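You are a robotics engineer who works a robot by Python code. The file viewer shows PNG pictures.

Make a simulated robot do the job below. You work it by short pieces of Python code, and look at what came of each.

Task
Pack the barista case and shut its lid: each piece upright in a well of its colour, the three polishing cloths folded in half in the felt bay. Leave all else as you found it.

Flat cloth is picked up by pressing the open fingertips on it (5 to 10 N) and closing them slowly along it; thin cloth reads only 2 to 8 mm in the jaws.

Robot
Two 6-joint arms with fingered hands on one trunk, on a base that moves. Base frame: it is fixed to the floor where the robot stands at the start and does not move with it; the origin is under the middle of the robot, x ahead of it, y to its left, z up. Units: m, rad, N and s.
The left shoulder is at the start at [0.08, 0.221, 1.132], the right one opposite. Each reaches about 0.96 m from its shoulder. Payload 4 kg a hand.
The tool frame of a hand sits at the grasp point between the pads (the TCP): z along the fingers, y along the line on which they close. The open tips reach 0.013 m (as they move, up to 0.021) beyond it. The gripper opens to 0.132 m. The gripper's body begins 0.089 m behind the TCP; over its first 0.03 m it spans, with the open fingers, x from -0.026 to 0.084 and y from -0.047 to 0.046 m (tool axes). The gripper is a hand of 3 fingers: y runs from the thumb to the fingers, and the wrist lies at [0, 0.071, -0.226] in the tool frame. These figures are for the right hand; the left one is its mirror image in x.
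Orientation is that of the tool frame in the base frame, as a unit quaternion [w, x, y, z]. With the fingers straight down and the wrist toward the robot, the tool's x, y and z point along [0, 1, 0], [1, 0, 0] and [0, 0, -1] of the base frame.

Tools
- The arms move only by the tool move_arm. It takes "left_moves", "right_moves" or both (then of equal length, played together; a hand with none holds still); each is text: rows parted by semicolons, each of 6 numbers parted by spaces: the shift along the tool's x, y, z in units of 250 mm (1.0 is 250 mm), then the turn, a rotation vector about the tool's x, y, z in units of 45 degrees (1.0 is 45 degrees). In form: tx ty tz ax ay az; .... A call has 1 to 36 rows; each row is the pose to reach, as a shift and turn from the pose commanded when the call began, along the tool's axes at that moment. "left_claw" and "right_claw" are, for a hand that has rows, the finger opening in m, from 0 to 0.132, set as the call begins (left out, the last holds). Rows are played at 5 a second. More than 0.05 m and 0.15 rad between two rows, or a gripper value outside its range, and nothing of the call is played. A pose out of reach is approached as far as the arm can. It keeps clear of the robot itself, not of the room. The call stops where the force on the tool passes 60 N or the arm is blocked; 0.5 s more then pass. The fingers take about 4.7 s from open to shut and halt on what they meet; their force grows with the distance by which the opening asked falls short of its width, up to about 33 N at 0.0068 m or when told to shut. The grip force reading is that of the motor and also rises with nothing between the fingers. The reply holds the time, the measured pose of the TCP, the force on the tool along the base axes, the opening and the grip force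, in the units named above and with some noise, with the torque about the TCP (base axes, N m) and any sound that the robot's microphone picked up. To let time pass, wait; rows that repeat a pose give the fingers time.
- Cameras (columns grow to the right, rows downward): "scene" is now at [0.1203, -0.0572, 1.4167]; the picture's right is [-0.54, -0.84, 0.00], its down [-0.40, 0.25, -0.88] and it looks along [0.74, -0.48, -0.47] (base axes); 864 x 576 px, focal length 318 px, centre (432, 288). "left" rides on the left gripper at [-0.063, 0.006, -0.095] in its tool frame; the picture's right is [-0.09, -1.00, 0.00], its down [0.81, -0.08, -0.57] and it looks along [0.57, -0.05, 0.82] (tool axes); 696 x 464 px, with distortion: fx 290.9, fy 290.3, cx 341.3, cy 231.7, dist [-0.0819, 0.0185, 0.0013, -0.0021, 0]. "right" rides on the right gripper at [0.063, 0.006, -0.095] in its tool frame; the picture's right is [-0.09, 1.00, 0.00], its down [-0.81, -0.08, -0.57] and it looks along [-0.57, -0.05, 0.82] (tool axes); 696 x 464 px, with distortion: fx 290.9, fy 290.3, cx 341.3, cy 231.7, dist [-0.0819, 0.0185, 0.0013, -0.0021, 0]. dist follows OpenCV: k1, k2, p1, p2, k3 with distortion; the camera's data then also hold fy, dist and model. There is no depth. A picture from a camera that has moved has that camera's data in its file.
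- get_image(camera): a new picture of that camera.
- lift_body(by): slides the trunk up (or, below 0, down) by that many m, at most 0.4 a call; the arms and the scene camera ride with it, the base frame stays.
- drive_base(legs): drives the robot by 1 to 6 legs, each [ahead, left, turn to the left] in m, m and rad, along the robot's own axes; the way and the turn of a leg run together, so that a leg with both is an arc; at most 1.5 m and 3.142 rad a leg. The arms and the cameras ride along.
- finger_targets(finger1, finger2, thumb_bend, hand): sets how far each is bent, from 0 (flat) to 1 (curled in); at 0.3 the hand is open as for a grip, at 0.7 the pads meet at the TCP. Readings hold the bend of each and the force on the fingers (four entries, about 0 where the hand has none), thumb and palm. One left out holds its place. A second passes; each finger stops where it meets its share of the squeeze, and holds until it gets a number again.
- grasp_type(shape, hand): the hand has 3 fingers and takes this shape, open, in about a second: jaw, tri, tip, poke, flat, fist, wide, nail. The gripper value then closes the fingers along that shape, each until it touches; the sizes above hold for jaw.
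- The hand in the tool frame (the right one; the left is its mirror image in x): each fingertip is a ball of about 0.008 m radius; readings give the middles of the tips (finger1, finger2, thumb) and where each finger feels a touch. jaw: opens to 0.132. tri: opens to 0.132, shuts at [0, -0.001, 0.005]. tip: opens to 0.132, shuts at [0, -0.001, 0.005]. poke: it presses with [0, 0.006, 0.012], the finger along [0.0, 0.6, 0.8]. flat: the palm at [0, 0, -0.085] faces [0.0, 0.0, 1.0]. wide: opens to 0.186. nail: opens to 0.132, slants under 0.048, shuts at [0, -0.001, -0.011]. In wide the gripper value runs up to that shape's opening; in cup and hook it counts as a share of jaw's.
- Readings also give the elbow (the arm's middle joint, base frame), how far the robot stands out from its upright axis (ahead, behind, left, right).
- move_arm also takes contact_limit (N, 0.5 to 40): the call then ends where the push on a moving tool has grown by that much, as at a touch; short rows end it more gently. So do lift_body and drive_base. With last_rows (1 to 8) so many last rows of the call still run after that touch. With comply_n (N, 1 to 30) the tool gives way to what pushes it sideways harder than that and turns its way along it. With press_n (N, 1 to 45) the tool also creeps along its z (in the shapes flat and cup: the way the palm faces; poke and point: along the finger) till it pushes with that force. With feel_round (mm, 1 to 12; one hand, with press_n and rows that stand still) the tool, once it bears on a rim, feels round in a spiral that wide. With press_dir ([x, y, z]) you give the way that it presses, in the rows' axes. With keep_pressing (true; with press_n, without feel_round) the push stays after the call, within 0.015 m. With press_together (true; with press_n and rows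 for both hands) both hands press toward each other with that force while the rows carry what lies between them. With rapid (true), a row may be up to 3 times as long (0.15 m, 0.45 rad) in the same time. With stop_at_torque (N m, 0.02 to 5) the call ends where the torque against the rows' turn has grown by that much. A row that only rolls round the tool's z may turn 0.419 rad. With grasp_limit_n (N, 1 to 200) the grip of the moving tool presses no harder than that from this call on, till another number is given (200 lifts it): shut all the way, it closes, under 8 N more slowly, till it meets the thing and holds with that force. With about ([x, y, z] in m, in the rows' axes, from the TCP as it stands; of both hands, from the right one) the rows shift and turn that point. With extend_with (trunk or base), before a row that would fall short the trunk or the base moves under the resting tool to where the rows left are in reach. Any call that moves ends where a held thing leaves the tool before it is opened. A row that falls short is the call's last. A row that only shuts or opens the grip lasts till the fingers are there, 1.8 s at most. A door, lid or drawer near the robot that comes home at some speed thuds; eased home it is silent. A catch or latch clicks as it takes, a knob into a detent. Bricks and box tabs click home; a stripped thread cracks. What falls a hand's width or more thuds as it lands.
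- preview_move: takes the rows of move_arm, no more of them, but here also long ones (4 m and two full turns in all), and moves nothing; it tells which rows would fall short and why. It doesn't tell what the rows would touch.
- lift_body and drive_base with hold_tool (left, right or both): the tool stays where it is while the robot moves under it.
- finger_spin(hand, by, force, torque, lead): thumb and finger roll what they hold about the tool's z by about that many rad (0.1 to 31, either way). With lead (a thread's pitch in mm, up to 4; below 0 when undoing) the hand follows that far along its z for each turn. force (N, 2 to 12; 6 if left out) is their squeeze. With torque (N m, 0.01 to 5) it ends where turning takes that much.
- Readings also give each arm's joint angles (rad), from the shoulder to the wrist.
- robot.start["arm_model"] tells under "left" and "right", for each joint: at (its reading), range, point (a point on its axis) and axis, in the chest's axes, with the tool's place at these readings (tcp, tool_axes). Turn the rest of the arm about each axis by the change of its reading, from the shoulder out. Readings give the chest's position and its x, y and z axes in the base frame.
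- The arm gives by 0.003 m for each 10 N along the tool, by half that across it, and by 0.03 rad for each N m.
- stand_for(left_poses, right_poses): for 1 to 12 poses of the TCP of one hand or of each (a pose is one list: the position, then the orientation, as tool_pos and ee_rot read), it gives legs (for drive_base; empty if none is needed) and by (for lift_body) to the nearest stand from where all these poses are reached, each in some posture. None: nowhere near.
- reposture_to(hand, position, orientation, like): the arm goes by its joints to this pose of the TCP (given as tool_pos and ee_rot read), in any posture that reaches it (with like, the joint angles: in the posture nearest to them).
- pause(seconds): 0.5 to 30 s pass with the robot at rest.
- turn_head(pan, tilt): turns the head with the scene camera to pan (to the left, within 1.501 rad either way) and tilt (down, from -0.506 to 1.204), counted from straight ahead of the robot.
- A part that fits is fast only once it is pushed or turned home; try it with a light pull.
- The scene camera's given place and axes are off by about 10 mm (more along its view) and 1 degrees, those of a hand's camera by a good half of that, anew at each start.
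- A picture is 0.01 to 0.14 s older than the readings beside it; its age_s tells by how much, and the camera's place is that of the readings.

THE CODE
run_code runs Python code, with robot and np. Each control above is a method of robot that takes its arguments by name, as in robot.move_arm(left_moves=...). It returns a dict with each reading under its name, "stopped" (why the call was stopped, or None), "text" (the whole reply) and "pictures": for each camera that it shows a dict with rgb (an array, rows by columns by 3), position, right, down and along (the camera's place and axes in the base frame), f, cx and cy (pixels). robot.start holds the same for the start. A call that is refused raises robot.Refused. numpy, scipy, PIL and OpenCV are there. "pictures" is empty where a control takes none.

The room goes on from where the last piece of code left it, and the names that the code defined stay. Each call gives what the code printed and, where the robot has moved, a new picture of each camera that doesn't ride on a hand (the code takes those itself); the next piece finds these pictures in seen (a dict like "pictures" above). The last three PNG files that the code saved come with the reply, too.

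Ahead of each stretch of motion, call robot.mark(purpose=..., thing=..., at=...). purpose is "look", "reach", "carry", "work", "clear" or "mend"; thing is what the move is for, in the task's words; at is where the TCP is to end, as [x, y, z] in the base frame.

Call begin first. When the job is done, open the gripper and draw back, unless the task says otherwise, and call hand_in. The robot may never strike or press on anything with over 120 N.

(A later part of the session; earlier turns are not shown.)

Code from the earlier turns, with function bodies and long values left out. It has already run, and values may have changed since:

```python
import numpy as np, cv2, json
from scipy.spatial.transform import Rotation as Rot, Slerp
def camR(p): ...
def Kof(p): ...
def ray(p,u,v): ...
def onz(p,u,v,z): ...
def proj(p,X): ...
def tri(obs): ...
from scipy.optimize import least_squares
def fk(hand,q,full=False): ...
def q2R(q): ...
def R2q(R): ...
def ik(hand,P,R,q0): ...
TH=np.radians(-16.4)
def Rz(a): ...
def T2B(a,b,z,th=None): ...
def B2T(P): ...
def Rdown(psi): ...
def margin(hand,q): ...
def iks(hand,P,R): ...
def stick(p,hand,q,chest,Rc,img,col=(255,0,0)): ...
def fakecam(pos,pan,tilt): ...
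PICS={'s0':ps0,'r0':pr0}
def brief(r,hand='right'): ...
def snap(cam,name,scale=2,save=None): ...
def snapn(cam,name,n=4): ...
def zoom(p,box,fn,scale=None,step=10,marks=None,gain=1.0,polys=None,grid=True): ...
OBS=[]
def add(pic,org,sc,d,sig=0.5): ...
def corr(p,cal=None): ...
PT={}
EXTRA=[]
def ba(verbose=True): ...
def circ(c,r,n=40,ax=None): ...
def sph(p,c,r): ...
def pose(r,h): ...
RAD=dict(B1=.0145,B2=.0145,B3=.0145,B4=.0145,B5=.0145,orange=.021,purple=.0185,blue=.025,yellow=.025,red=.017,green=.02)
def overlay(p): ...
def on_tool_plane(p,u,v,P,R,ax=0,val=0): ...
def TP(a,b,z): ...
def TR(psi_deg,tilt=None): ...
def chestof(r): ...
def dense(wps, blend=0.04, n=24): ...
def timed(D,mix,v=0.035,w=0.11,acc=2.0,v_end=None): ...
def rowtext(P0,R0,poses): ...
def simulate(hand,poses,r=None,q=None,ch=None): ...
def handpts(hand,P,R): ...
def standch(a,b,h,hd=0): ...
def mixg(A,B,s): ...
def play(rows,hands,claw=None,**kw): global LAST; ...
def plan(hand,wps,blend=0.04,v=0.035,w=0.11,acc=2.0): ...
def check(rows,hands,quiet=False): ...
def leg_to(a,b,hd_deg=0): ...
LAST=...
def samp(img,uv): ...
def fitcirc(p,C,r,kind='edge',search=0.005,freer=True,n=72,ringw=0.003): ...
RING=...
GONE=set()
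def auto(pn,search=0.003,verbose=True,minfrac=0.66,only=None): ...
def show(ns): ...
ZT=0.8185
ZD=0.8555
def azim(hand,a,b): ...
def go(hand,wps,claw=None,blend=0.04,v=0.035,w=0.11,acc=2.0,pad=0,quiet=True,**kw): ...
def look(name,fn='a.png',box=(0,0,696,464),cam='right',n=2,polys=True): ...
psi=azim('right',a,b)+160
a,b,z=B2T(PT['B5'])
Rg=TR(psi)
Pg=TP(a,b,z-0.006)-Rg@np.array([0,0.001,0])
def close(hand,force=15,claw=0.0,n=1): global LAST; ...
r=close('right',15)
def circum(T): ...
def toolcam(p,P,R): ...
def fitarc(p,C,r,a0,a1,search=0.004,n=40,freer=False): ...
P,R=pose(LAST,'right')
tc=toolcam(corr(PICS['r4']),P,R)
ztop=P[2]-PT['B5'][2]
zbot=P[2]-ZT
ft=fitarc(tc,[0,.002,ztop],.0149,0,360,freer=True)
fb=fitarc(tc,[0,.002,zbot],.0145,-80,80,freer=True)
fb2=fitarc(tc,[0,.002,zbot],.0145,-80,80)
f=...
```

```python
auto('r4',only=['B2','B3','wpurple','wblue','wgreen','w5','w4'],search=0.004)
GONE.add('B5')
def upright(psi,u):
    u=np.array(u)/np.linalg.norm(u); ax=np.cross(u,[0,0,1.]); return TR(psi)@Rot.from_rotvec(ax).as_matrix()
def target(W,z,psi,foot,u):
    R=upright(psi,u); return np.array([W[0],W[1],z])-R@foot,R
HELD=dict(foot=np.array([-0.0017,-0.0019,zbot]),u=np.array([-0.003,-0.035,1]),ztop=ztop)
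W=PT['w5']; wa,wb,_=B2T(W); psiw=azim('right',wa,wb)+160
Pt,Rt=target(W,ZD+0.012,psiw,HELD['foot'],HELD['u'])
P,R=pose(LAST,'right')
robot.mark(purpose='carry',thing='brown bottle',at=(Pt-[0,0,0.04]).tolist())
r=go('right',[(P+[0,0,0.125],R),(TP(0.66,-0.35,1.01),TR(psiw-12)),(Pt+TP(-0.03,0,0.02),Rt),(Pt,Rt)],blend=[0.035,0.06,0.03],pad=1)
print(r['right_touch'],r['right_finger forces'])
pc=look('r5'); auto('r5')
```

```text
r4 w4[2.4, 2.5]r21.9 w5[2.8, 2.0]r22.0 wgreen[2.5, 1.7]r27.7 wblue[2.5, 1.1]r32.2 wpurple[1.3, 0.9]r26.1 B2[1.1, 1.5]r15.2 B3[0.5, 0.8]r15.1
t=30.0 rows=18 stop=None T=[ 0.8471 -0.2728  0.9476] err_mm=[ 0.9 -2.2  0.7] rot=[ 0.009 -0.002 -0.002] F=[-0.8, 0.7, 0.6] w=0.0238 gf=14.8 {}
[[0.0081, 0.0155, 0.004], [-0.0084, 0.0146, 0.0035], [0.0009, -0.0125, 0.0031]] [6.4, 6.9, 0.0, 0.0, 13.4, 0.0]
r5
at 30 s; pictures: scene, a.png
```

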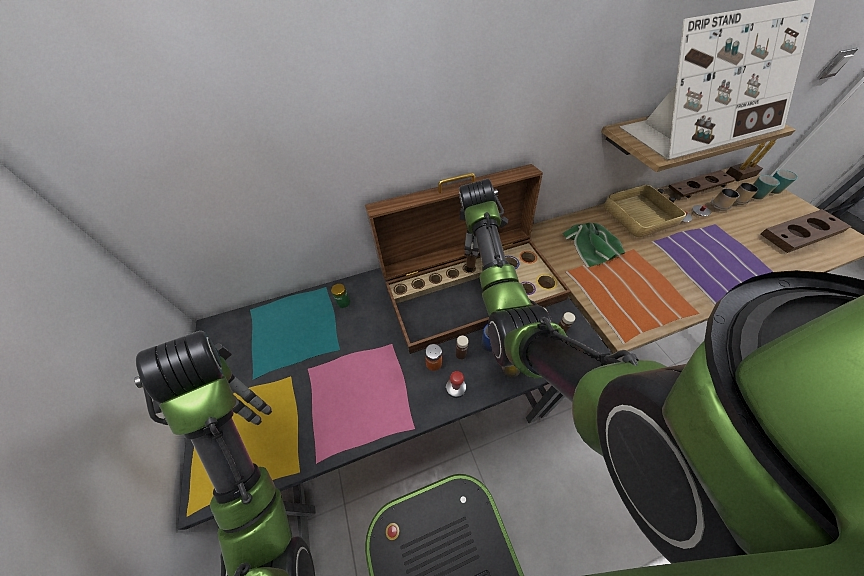

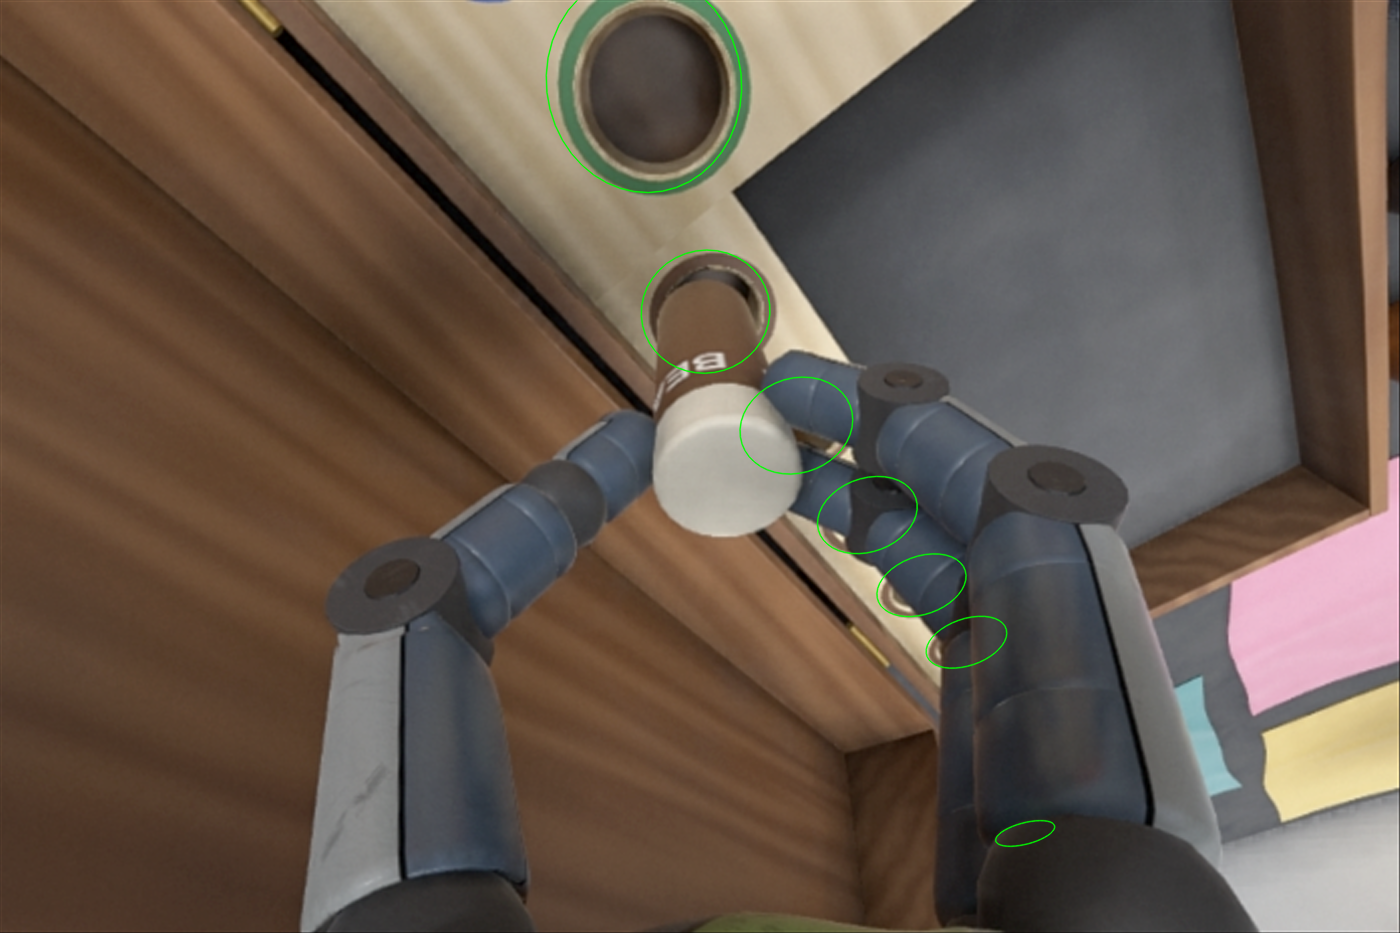

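```python
def measure(pn,well,rbody,half=105,fhalf=75,fn='a.png',verbose=True):
    P,R=pose(LAST,'right'); pc=corr(PICS[pn]); tc=toolcam(pc,P,R)
    d=pc['position']-PT[well]; ang=np.degrees(np.arctan2(d[1],d[0]))
    fw=fitarc(pc,PT[well],RING[well],ang-half,ang+half,search=0.0032,n=60)
    fb=fitarc(tc,HELD['foot'],rbody,-fhalf,fhalf,search=0.0024)
    foot=P+R@fb['C']
    if verbose: print('well',B2T(fw['C']),'vs model',B2T(fw['C']-PT[well])*1000,fw['frac'],'| foot tool',fb['C'],fb['frac'],'| foot-well mm',B2T(foot-fw['C'])*1000)
    u,v=proj(pc,PT[well])[0]; s=RING[well]*2600
    if fn: zoom(pc,(u-s,u*0+v-s,u+s,v+s*1.6),fn,polys=[fw['pl'],fb['pl']],grid=False,gain=1.5,scale=500/s)
    return fw,fb
fw,fb=measure('r5','w5',0.0149)
pc=corr(PICS['r5'])
d=pc['position']; 
fg=fitarc(pc,PT['wgreen'],RING['wgreen'],*(np.degrees(TH)+np.array([-60,200])),n=80,freer=True); print(B2T(fg['C']),B2T(fg['C']-PT['wgreen']),fg['r'],fg['frac'])
for r0 in (.022,.0205,.024):
    fh=fitarc(pc,fg['C'],r0,0,360,search=0.0008,n=80,freer=True); print(B2T(fh['C']),fh['r'],fh['frac'])
zoom(pc,(260,0,400,110),'b.png',polys=[fg['pl']],grid=False,gain=1.4)
```

```text
well [ 0.8448 -0.2666  0.8564] vs model [-1.5009  2.3776  0.    ] 0.9666666666666667 | foot tool [-0.0011 -0.001   0.0794] 0.8 | foot-well mm [ 1.5052 -3.8094 11.829 ]
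[ 0.8179 -0.3305  0.8564] [-0.0016  0.0027  0.    ] 0.027193783703087098 0.9875
[ 0.8185 -0.3298  0.8564] 0.02205476773908485 0.7375
[ 0.8183 -0.3292  0.8564] 0.020525654077766745 0.5625
[ 0.8179 -0.3306  0.8564] 0.023061423245964264 0.9125
at 30 s; pictures: a.png, b.png
```

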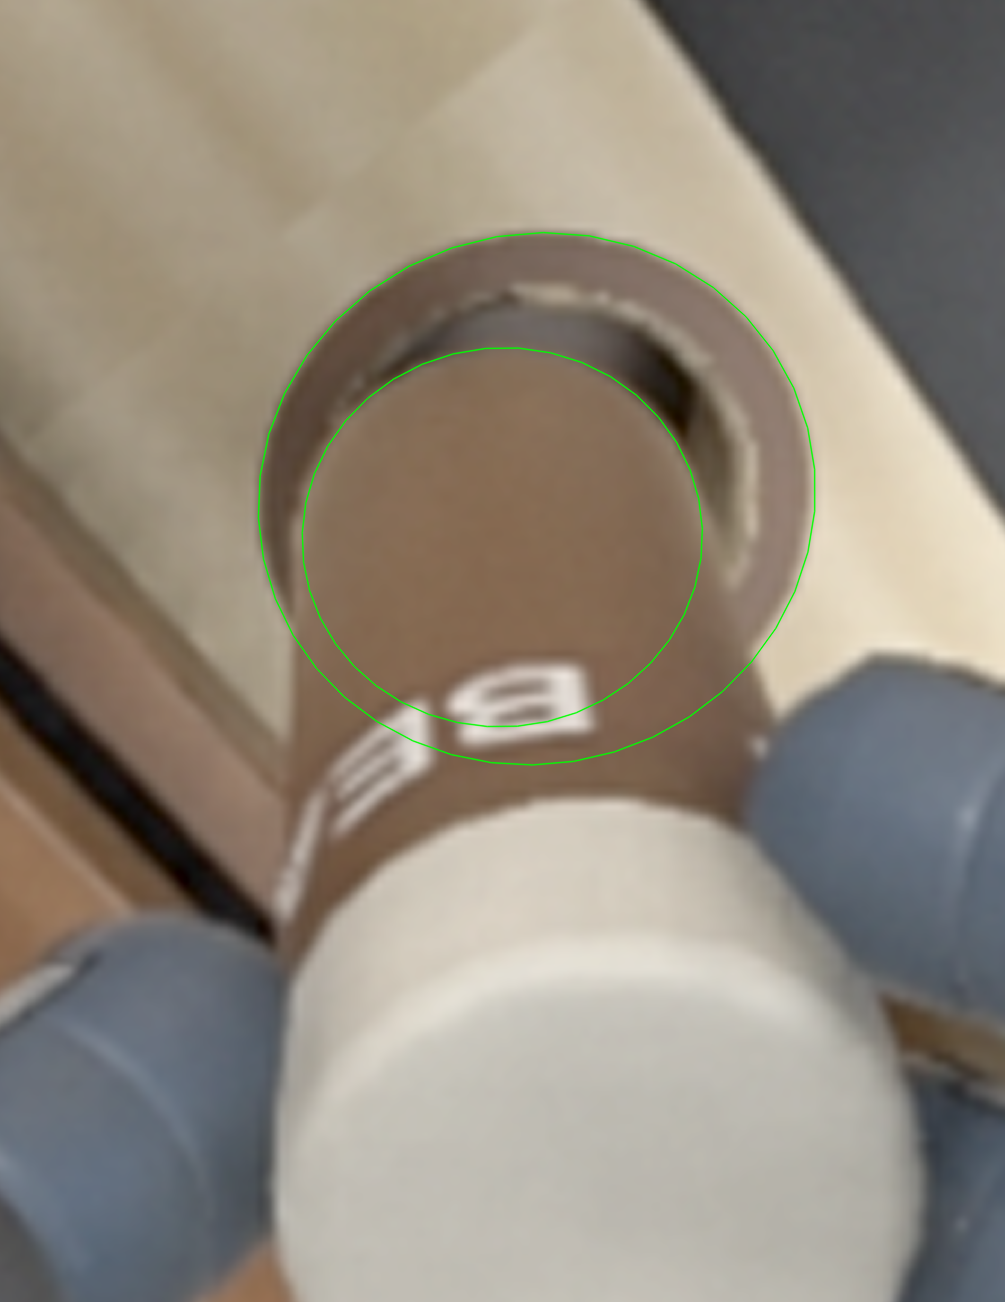

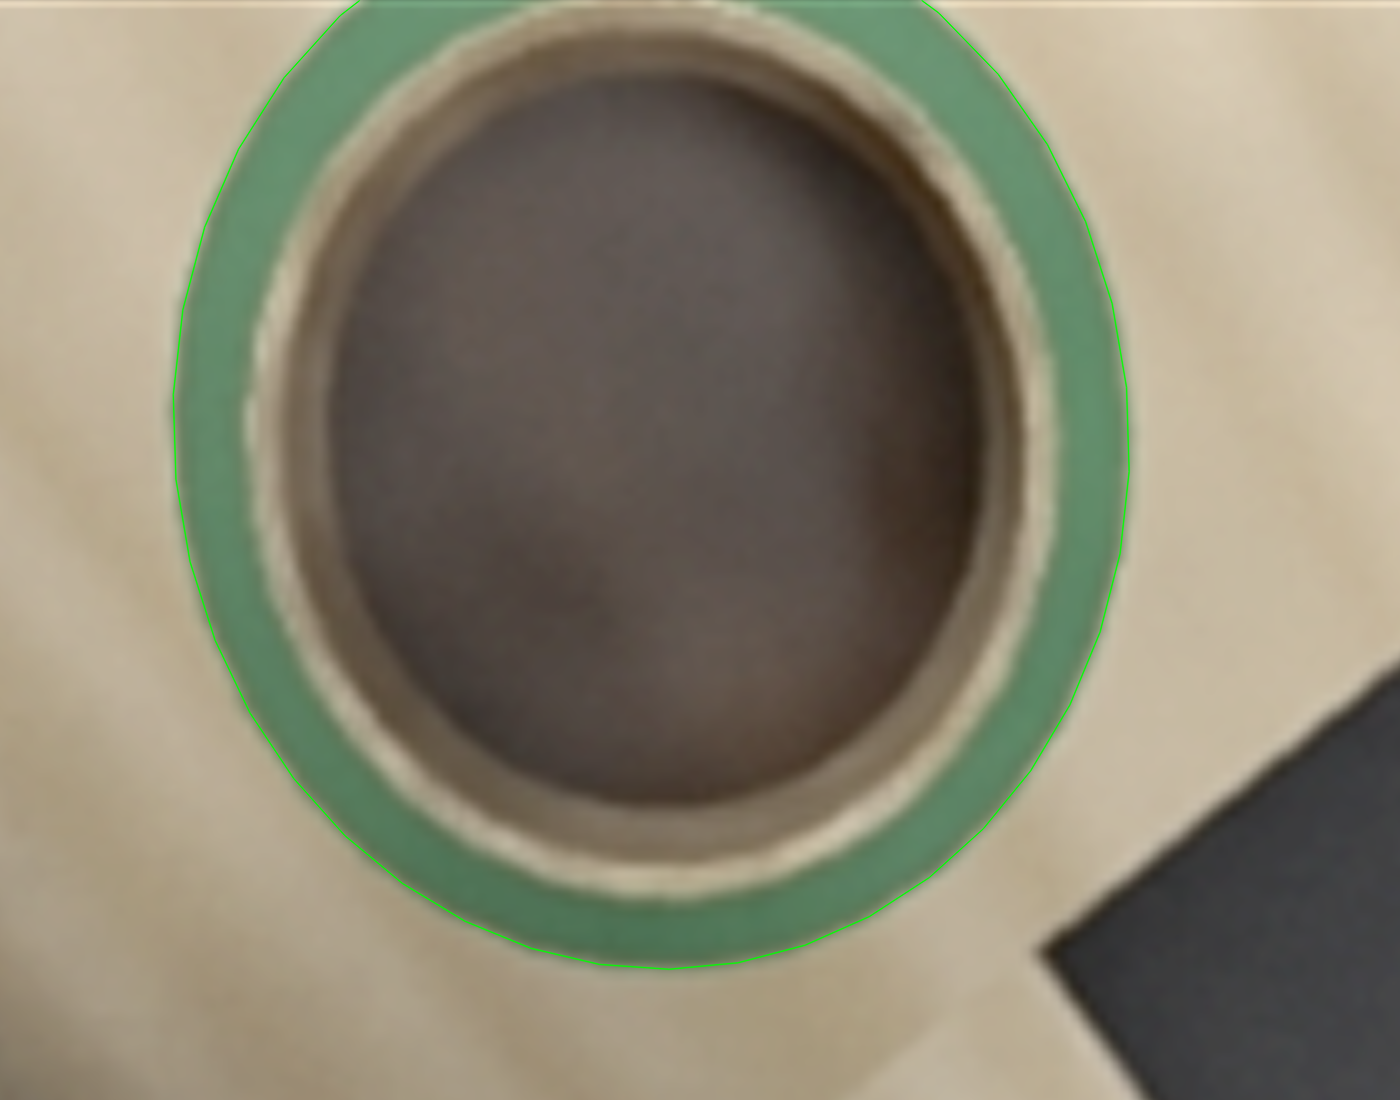

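```python
OBS.append(('r5','w5',*proj(pc,fw['C'])[0],0.3)); OBS.append(('r5','wgreen',*proj(pc,fg['C'])[0],0.3))
HELD['foot']=fb['C']
P,R=pose(LAST,'right')
u=fb['C']-ft['C']; print('axis',u/u[2])
Pt,Rt=target(fw['C'],ZD+0.004,psiw,HELD['foot'],u)
r=go('right',[(Pt,Rt)],v=0.01,pad=1)
pc=look('r6',fn=None); fw,fb=measure('r6','w5',0.0149)
```

```text
axis [ 0.0052 -0.0271  1.    ]
t=31.4 rows=4 stop=None T=[ 0.8454 -0.2684  0.9393] err_mm=[0.5 0.1 0.4] rot=[-0.004  0.006 -0.004] F=[-0.5, -0.5, 0.3] w=0.0238 gf=14.6 {}
well [ 0.8446 -0.2668  0.8564] vs model [-1.6441  2.1981  0.    ] 0.95 | foot tool [-0.0009  0.0003  0.0794] 0.75 | foot-well mm [-1.0844  0.4178  3.5461]
at 31 s; pictures: scene, a.png
```

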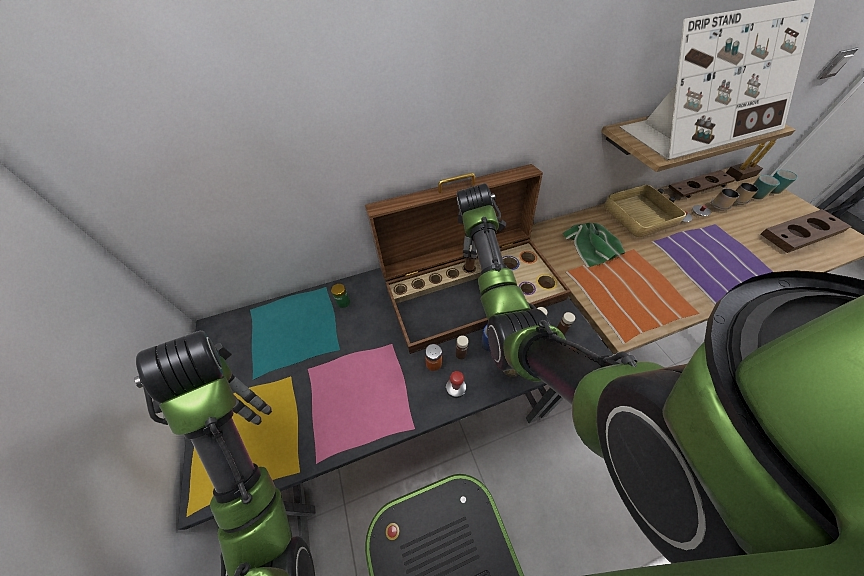

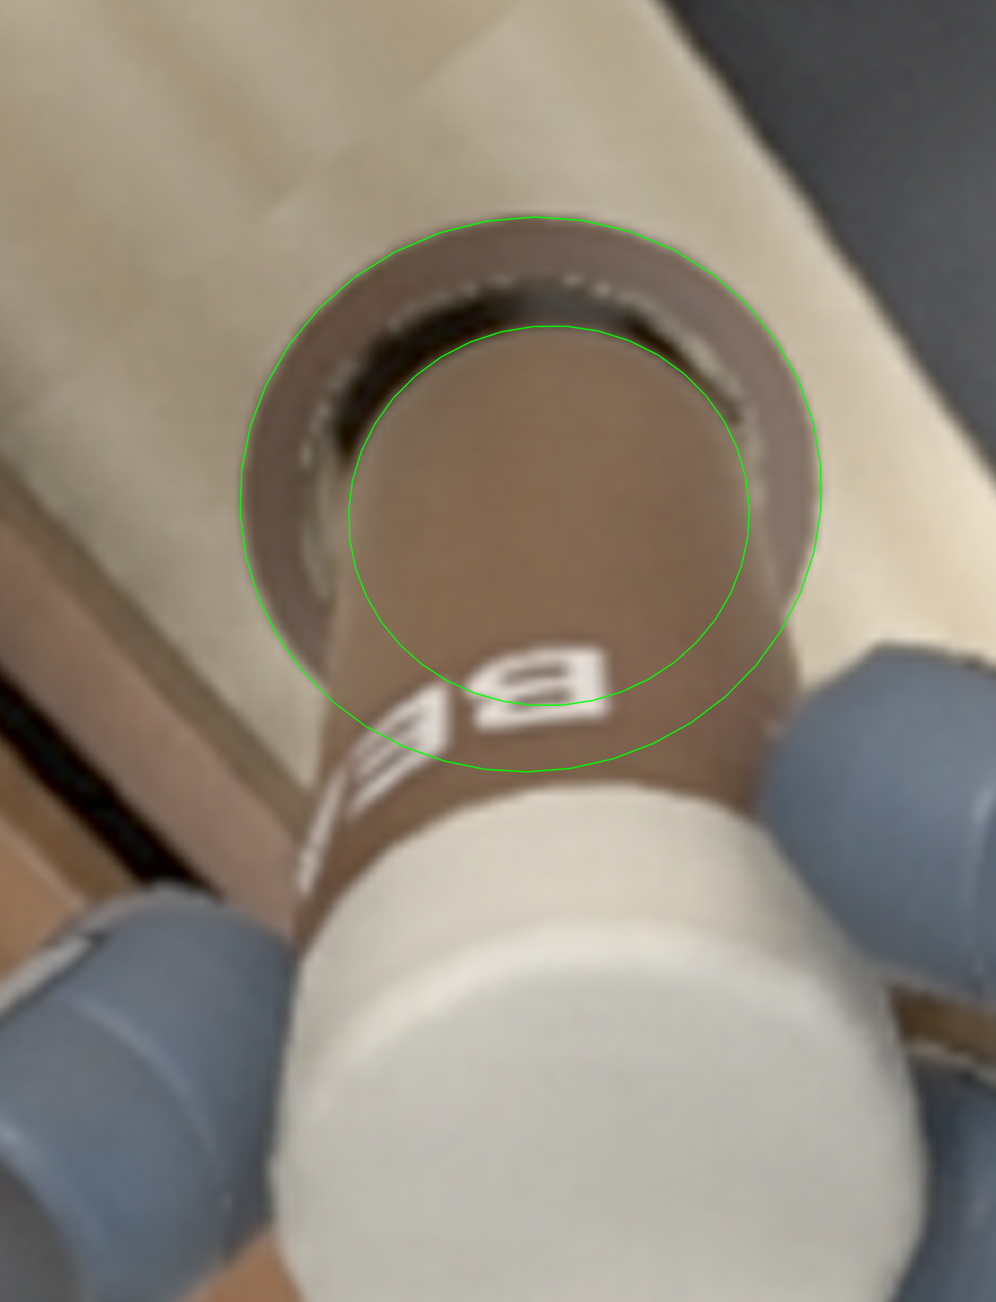

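```python
HELD['foot']=fb['C']; u=fb['C']-ft['C']
def insert(Wc,psi,u,z0=0.003,depth=0.031,limit=4):
    P1,R1=target(Wc,ZD+z0,psi,HELD['foot'],u)
    rows=[[(P1,R1)]]+[[(P1-[0,0,d],R1)] for d in np.linspace(0,z0+depth,9)[1:]]
    r=play(rows,['right'],contact_limit=limit); P,R=pose(r,'right'); foot=P+R@HELD['foot']
    print('insert t',r['t'],r['stopped'],'| foot depth',round(ZD-foot[2],4),'xy err',(B2T(foot-Wc)[:2]*1000).round(1),'F',r['right_wrist_force'],r['right_touch'] if 'right_touch' in r else None)
    return ZD-foot[2]
ZD=PT['w5'][2]
dep=insert(fw['C'],psiw,u)
pc=look('r7',box=(240,60,480,300),polys=False)
```

```text
insert t 33.7 None | foot depth 0.0307 xy err [ 0.6 -0.2] F [-0.5, 0.3, 1.5] [[0.0079, 0.0134, 0.0038], [-0.0079, 0.0138, 0.004], [-0.0003, -0.0134, 0.0029]]
at 34 s; pictures: scene, a.png
```

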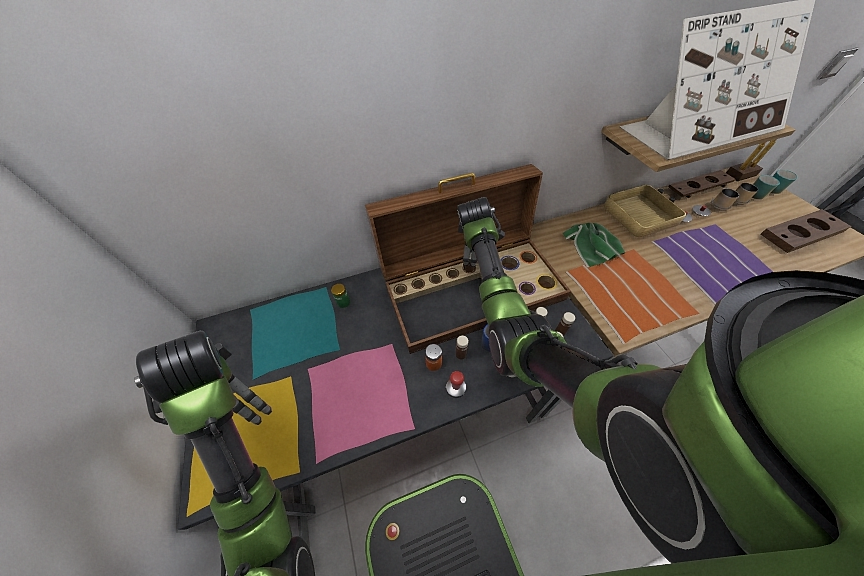

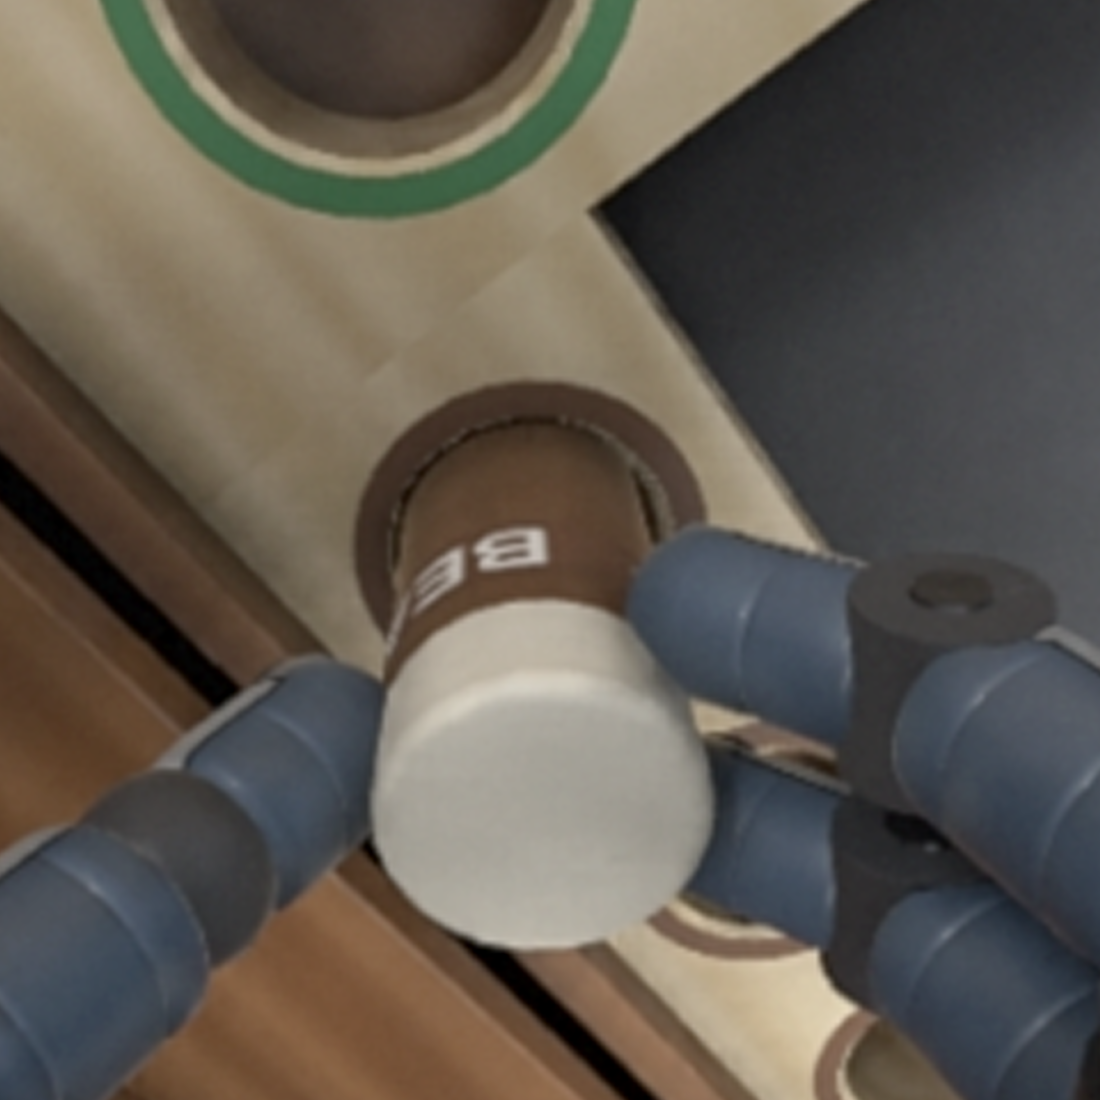

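```python
pc=corr(PICS['r6']); OBS.append(('r6','w5',*proj(pc,fw['C'])[0],0.3))
# cap centre known from the finger touches in picture r4
p4=PICS['r4']; P4,R4=np.array([0.3407,-0.5734,0.8979]),q2R([0.0,-0.037,0.999,-0.002])
OBS.append(('r4','cap4',*proj(corr(p4),P4+R4@ft['C'])[0],0.6)); PT['cap4']=P4+R4@ft['C']
EXTRA.append(lambda cal,X: np.r_[(R4.T@(X('cap4')-P4))[:2]-[0.0002,0.0022],X('cap4')[2]-X('B5')[2]]/0.0006)
ba(); show(['B4','B3','B2','B1','w1','w4','w5','wgreen','pFR'])
def release_to(name,psi,opening,via=None,up=0.045,hover=0.04,relopen=None):
    P,R=pose(LAST,'right'); a,b,z=B2T(PT[name]); Rg=TR(psi)
    Pg=TP(a,b,z+hover)-Rg@np.array([0,0.0022,0])
    wps=[(P+[0,0,up],R)]+(via or [])+[(Pg+[0,0,0.012],Rg),(Pg,Rg)] if via else [(P+[0,0,up+0.015],R),(Pg+[0,0,0.02],Rg),(Pg,Rg)]
    rows=plan('right',wps,blend=0.035,v=0.04,w=0.12); assert check(rows,['right'],True)
    robot.mark(purpose='clear',thing=HELD.get('name','piece'),at=P.tolist())
    r=play([[(P,R)]],['right'],claw=relopen or opening); print('open',r['t'],r['right_grip_width'],r['right_finger forces'])
    robot.mark(purpose='reach',thing=NAMES[name],at=TP(a,b,z-0.006).tolist())
    return go('right',wps,claw=opening,blend=0.035,v=0.04,w=0.12)
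NAMES=dict(B1='brown bottle',B2='brown bottle',B3='brown bottle',B4='brown bottle',B5='brown bottle',orange='orange shaker',purple='purple shaker',blue='blue cup',yellow='yellow cup',red='red tamper',green='green jar')
HELD['name']='brown bottle'
a,b,z=B2T(PT['B4']); psi=azim('right',a,b)+160; print(psi)
r=release_to('B4',psi,0.05,relopen=0.045)
look('r8'); auto('r8')
```

```text
cost 57.68258312130766 n 538
{'scene': array([ 0.0037,  0.0068,  0.0059, -0.0043, -0.0204,  0.0099]), 'right': array([-0.005 ,  0.    , -0.0092,  0.0014, -0.0048, -0.0061]), 'left': array([-0.0012, -0.0015,  0.0082,  0.0019, -0.0044, -0.0008])}
  res s1 FLt [0.1553 1.5933]
sd [0.0017 0.0019 0.0017 0.0017 0.0021 0.0016 0.0007 0.0014 0.002  0.0013 0.0014 0.0016 0.0017 0.002  0.002  0.0023 0.0025 0.0022]
B4 [ 0.5122 -0.3675  0.9051]; B3 [ 0.5521 -0.4307  0.9054]; B2 [ 0.5933 -0.3705  0.9055]; B1 [ 0.588  -0.1324  0.905 ]; w1 [ 0.8421 -0.0336  0.8574]; w4 [ 0.8438 -0.2092  0.8575]; w5 [ 0.8442 -0.2676  0.8575]; wgreen [ 0.8176 -0.3317  0.8575]; pFR [0.4452 0.0484 0.8213]
121.28680769085807
open 34.9 0.0456 [0.1, 0.0, 0.1, 0.0, 0.1, 0.0]
t=37.9 rows=12 stop=None T=[ 0.5134 -0.3685  0.9454] err_mm=[0.1 0.8 0.3] rot=[0.    0.004 0.001] F=[0.0, 0.7, 1.1] w=0.0503 gf=0.0 {}
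r8 w1[1.4, 0.1]r21.8 w2[1.3, 0.6]r21.9 w3[0.9, -0.2]r21.9 w4[1.1, -0.1]r21.8 wgreen[0.7, -0.5]r27.5 wred[0.4, -0.3]r33.4 B2[0.4, -0.2]r14.9 blue[0.5, 0.4]r25.3
at 38 s; pictures: scene, a.png
```

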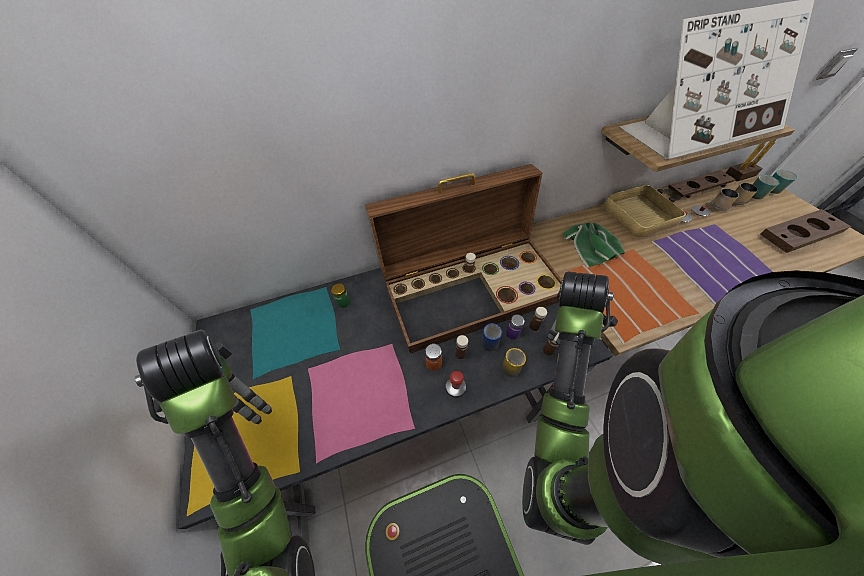

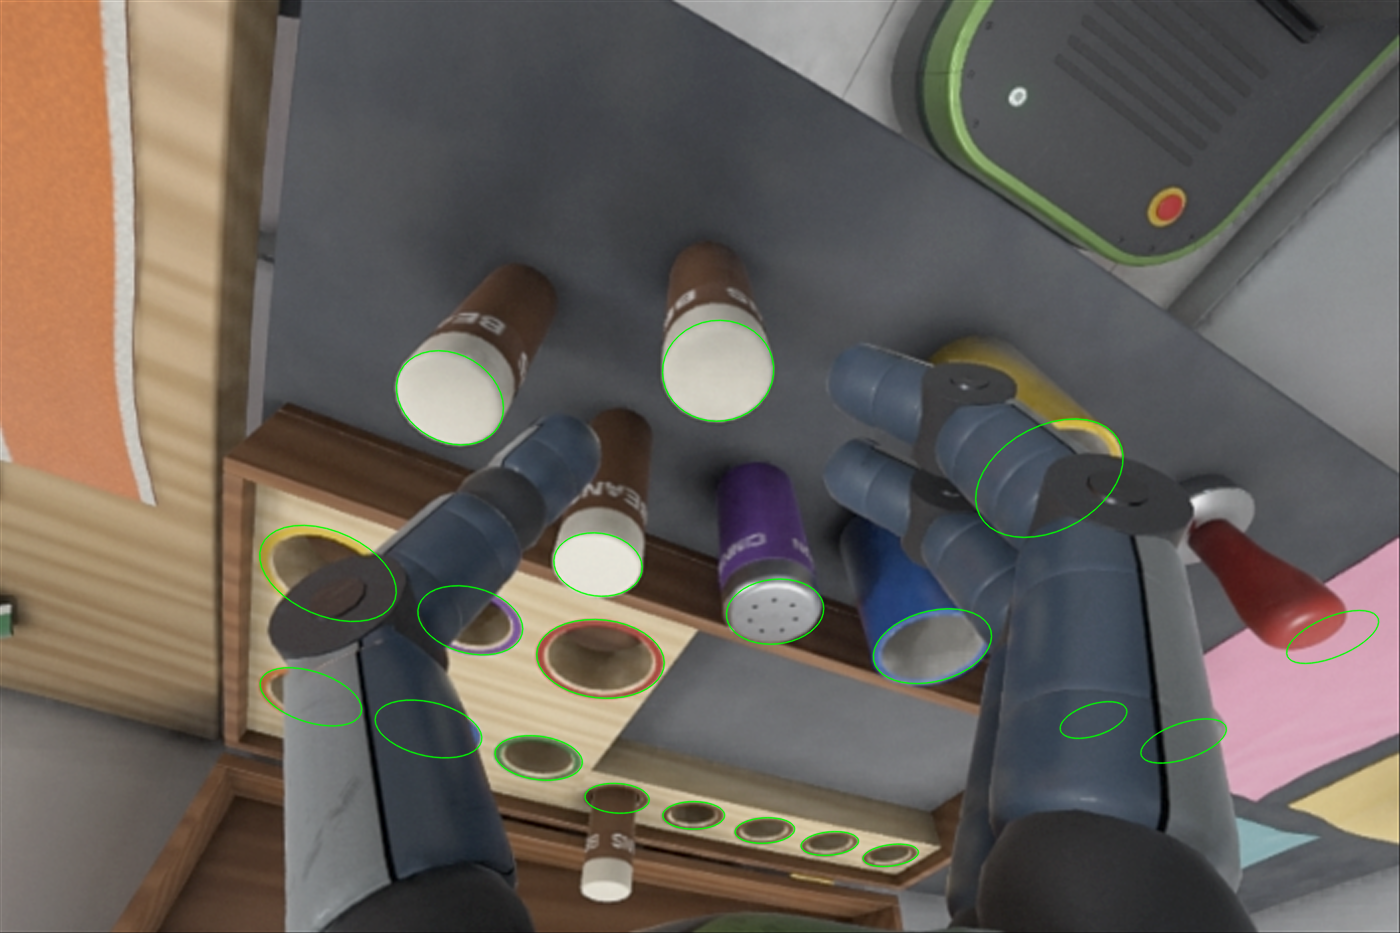

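```python
ZT=0.8205; ZD=0.8575
def grasp(name,psi,dz=0.006,force=15,yoff=0.0018):
    a,b,z=B2T(PT[name]); Rg=TR(psi); Pg=TP(a,b,z-dz)-Rg@np.array([0,yoff,0])
    go('right',[(Pg,Rg)],v=0.022)
    r=close('right',force); P,R=pose(r,'right')
    assert r['right_grip_force']>0.6*force and len(r.get('right_touch',[]))>=2, 'no grip'
    c,rr=circum(r['right_touch'][:3]) if len(r['right_touch'])==3 else (np.array([0,yoff]),0)
    print('touch',r['right_touch'],'centre',c,'r',round(rr,4))
    HELD.clear(); HELD.update(name=NAMES[name],key=name,zt=r['right_touch'][0][2],c=c,foot=np.r_[c,P[2]-ZT],ztop=P[2]-z,zg=P[2]); GONE.add(name)
    return r
def footfit(pn,rbody,fhalf=75,search=0.0044):
    P,R=pose(LAST,'right'); tc=toolcam(corr(PICS[pn]),P,R)
    fb=fitarc(tc,HELD['foot'],rbody,-fhalf,fhalf,search=search); return fb
def axis(): return HELD['foot']-np.r_[HELD['c'],0.004]
def carry(well,psiw,via,lift=0.125,h=0.007,usetilt=0.5,blend=None):
    W=PT[well]; u=axis(); u[:2]*=usetilt
    Pt,Rt=target(W,ZD+h,psiw,HELD['foot'],u); P,R=pose(LAST,'right')
    robot.mark(purpose='carry',thing=HELD['name'],at=(Pt-[0,0,h+0.029]).tolist())
    wps=[(P+[0,0,lift],R)]+via(Pt,Rt)+[(Pt,Rt)]
    return go('right',wps,blend=blend or [0.035]+[0.05]*(len(wps)-3)+[0.025],pad=1)
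r=grasp('B4',psi)
look('r9',fn=None); fb=footfit('r9',0.0149); print('foot',fb['C'],fb['frac'])
if fb['frac']>0.5: HELD['foot']=fb['C']
wa,wb,_=B2T(PT['w4']); psiw=azim('right',wa,wb)+160
r=carry('w4',psiw,lambda Pt,Rt:[(TP(0.66,-0.29,1.01),TR(psiw-12)),(Pt+TP(-0.03,0,0.025),Rt)])
look('r10',fn=None); fw,fb=measure('r10','w4',0.0149)
```

```text
t=39.2 rows=4 stop=None T=[ 0.5129 -0.369   0.8994] err_mm=[-0.2  0.   0.3] rot=[-0.003 -0.003  0.001] F=[-0.7, 0.8, 1.4] w=0.0503 gf=0.0 {}
close t 40.9 None w 0.0224 gf 14.6 ff [6.7, 7.5, 0.0, 0.0, 13.9, 0.1] F [0.0, 0.5, 1.0] tips [[0.0126, 0.0189, 0.0048], [-0.0121, 0.021, 0.0051], [0.0001, -0.017, 0.0034]]
touch [[0.0079, 0.0145, 0.0048], [-0.0099, 0.0165, 0.0049], [-0.0012, -0.0119, 0.0044]] centre [-0.0024  0.0033] r 0.0152
foot [-0.0016  0.0006  0.0786] 0.9
t=44.6 rows=17 stop=None T=[ 0.8453 -0.2131  0.9434] err_mm=[ 0.6 -1.2  0.3] rot=[ 0.    -0.    -0.009] F=[-1.0, 0.8, 1.3] w=0.0224 gf=14.6 {}
well [ 0.8441 -0.2085  0.8575] vs model [0.2702 0.6694 0.    ] 0.9166666666666666 | foot tool [-0.0013  0.0007  0.0786] 0.875 | foot-well mm [ 0.1978 -2.0869  7.3393]
at 45 s; pictures: scene, a.png
```

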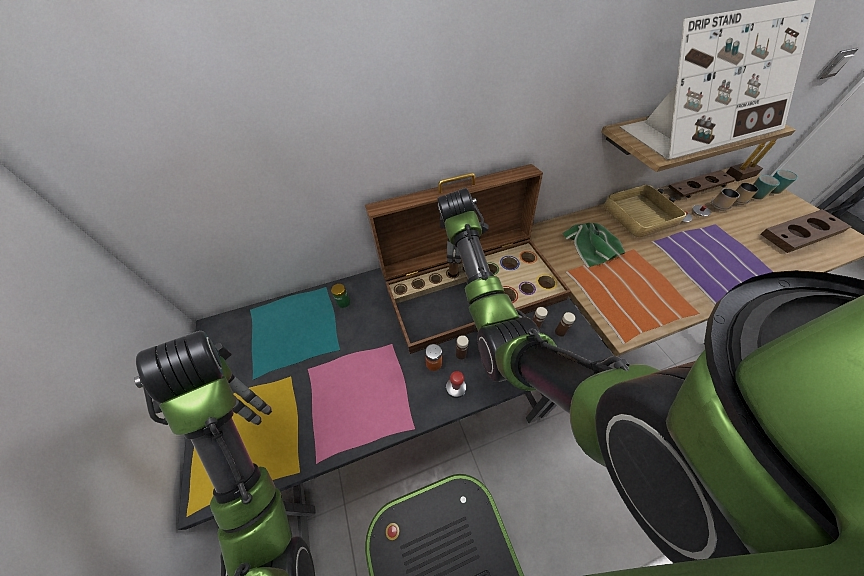

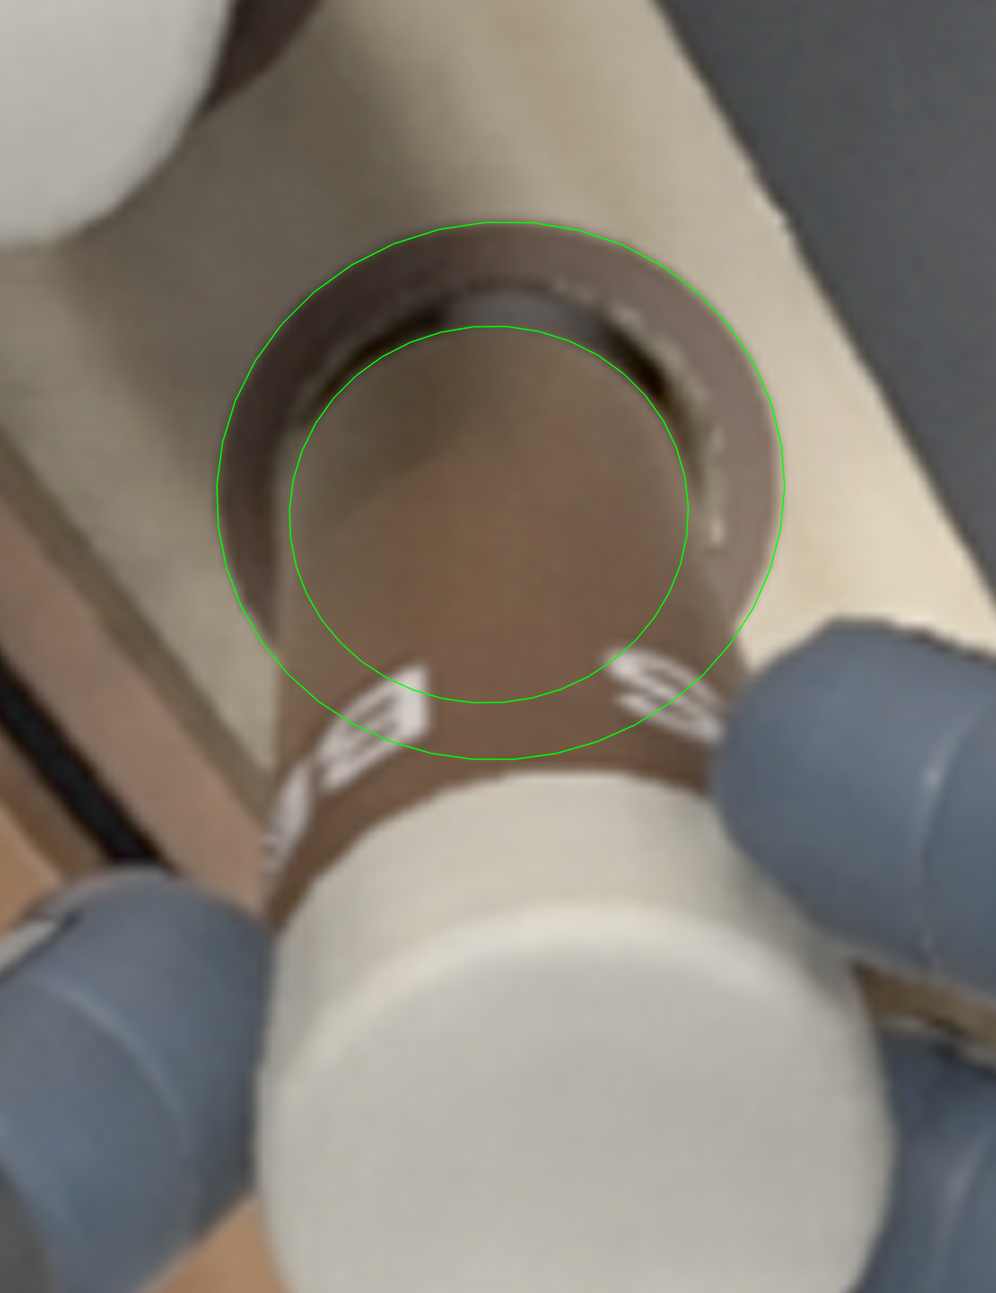

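```python
def insert(fw,fb,depth=0.031,limit=4,R1=None):
    HELD['foot']=fb['C']; P,R=pose(LAST,'right'); R1=R if R1 is None else R1
    Wc=fw['C']; h=(P+R@HELD['foot'])[2]-ZD
    at=lambda z:(np.r_[Wc[:2],ZD+z]-R1@HELD['foot'],R1)
    zs=[h-(h-0.002)*.4,0.002]+list(np.linspace(0.002,-depth,8)[1:])
    r=play([[at(z)] for z in zs],['right'],contact_limit=limit); P,R=pose(r,'right'); foot=P+R@HELD['foot']
    print('insert t',r['t'],r['stopped'],'| depth',round(ZD-foot[2],4),'xy err',(B2T(foot-Wc)[:2]*1000).round(1),'F',r['right_wrist_force'],r.get('right_touch'))
    return ZD-foot[2]
OBS.append(('r10','w4',*proj(corr(PICS['r10']),fw['C'])[0],0.3))
dep=insert(fw,fb)
look('r11','b.png',box=(240,60,480,300),polys=False)
if dep>0.026:
    a,b,z=B2T(PT['B3']); psi=azim('right',a,b)+160; print(psi)
    r=release_to('B3',psi,0.05,relopen=0.045)
    look('r12'); auto('r12')
```

```text
insert t 46.8 None | depth 0.0296 xy err [1.3 0.1] F [0.2, 0.6, 2.3] [[0.0077, 0.0146, 0.0047], [-0.0095, 0.0168, 0.0052], [-0.0005, -0.0119, 0.0044]]
118.15516697608541
open 48.0 0.0445 [0.0, 0.1, 0.0, 0.0, 0.0, 0.0]
t=51.2 rows=13 stop=None T=[ 0.5519 -0.4322  0.9458] err_mm=[-1.3  0.5  0.4] rot=[ 0.     0.    -0.001] F=[0.2, 0.7, 1.1] w=0.0493 gf=0.1 {}
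r12 w3[-1.0, -1.1]r21.7 wgreen[-1.2, -0.8]r27.4 wblue[-1.1, -0.5]r31.9 wred[-0.9, -0.7]r33.2 wpurple[-0.8, -0.5]r25.7 B1[-0.3, -1.0]r14.9 B2[-0.3, -0.3]r14.7 yellow[-0.0, -1.0]r25.0
at 51 s; pictures: scene, b.png, a.png
```

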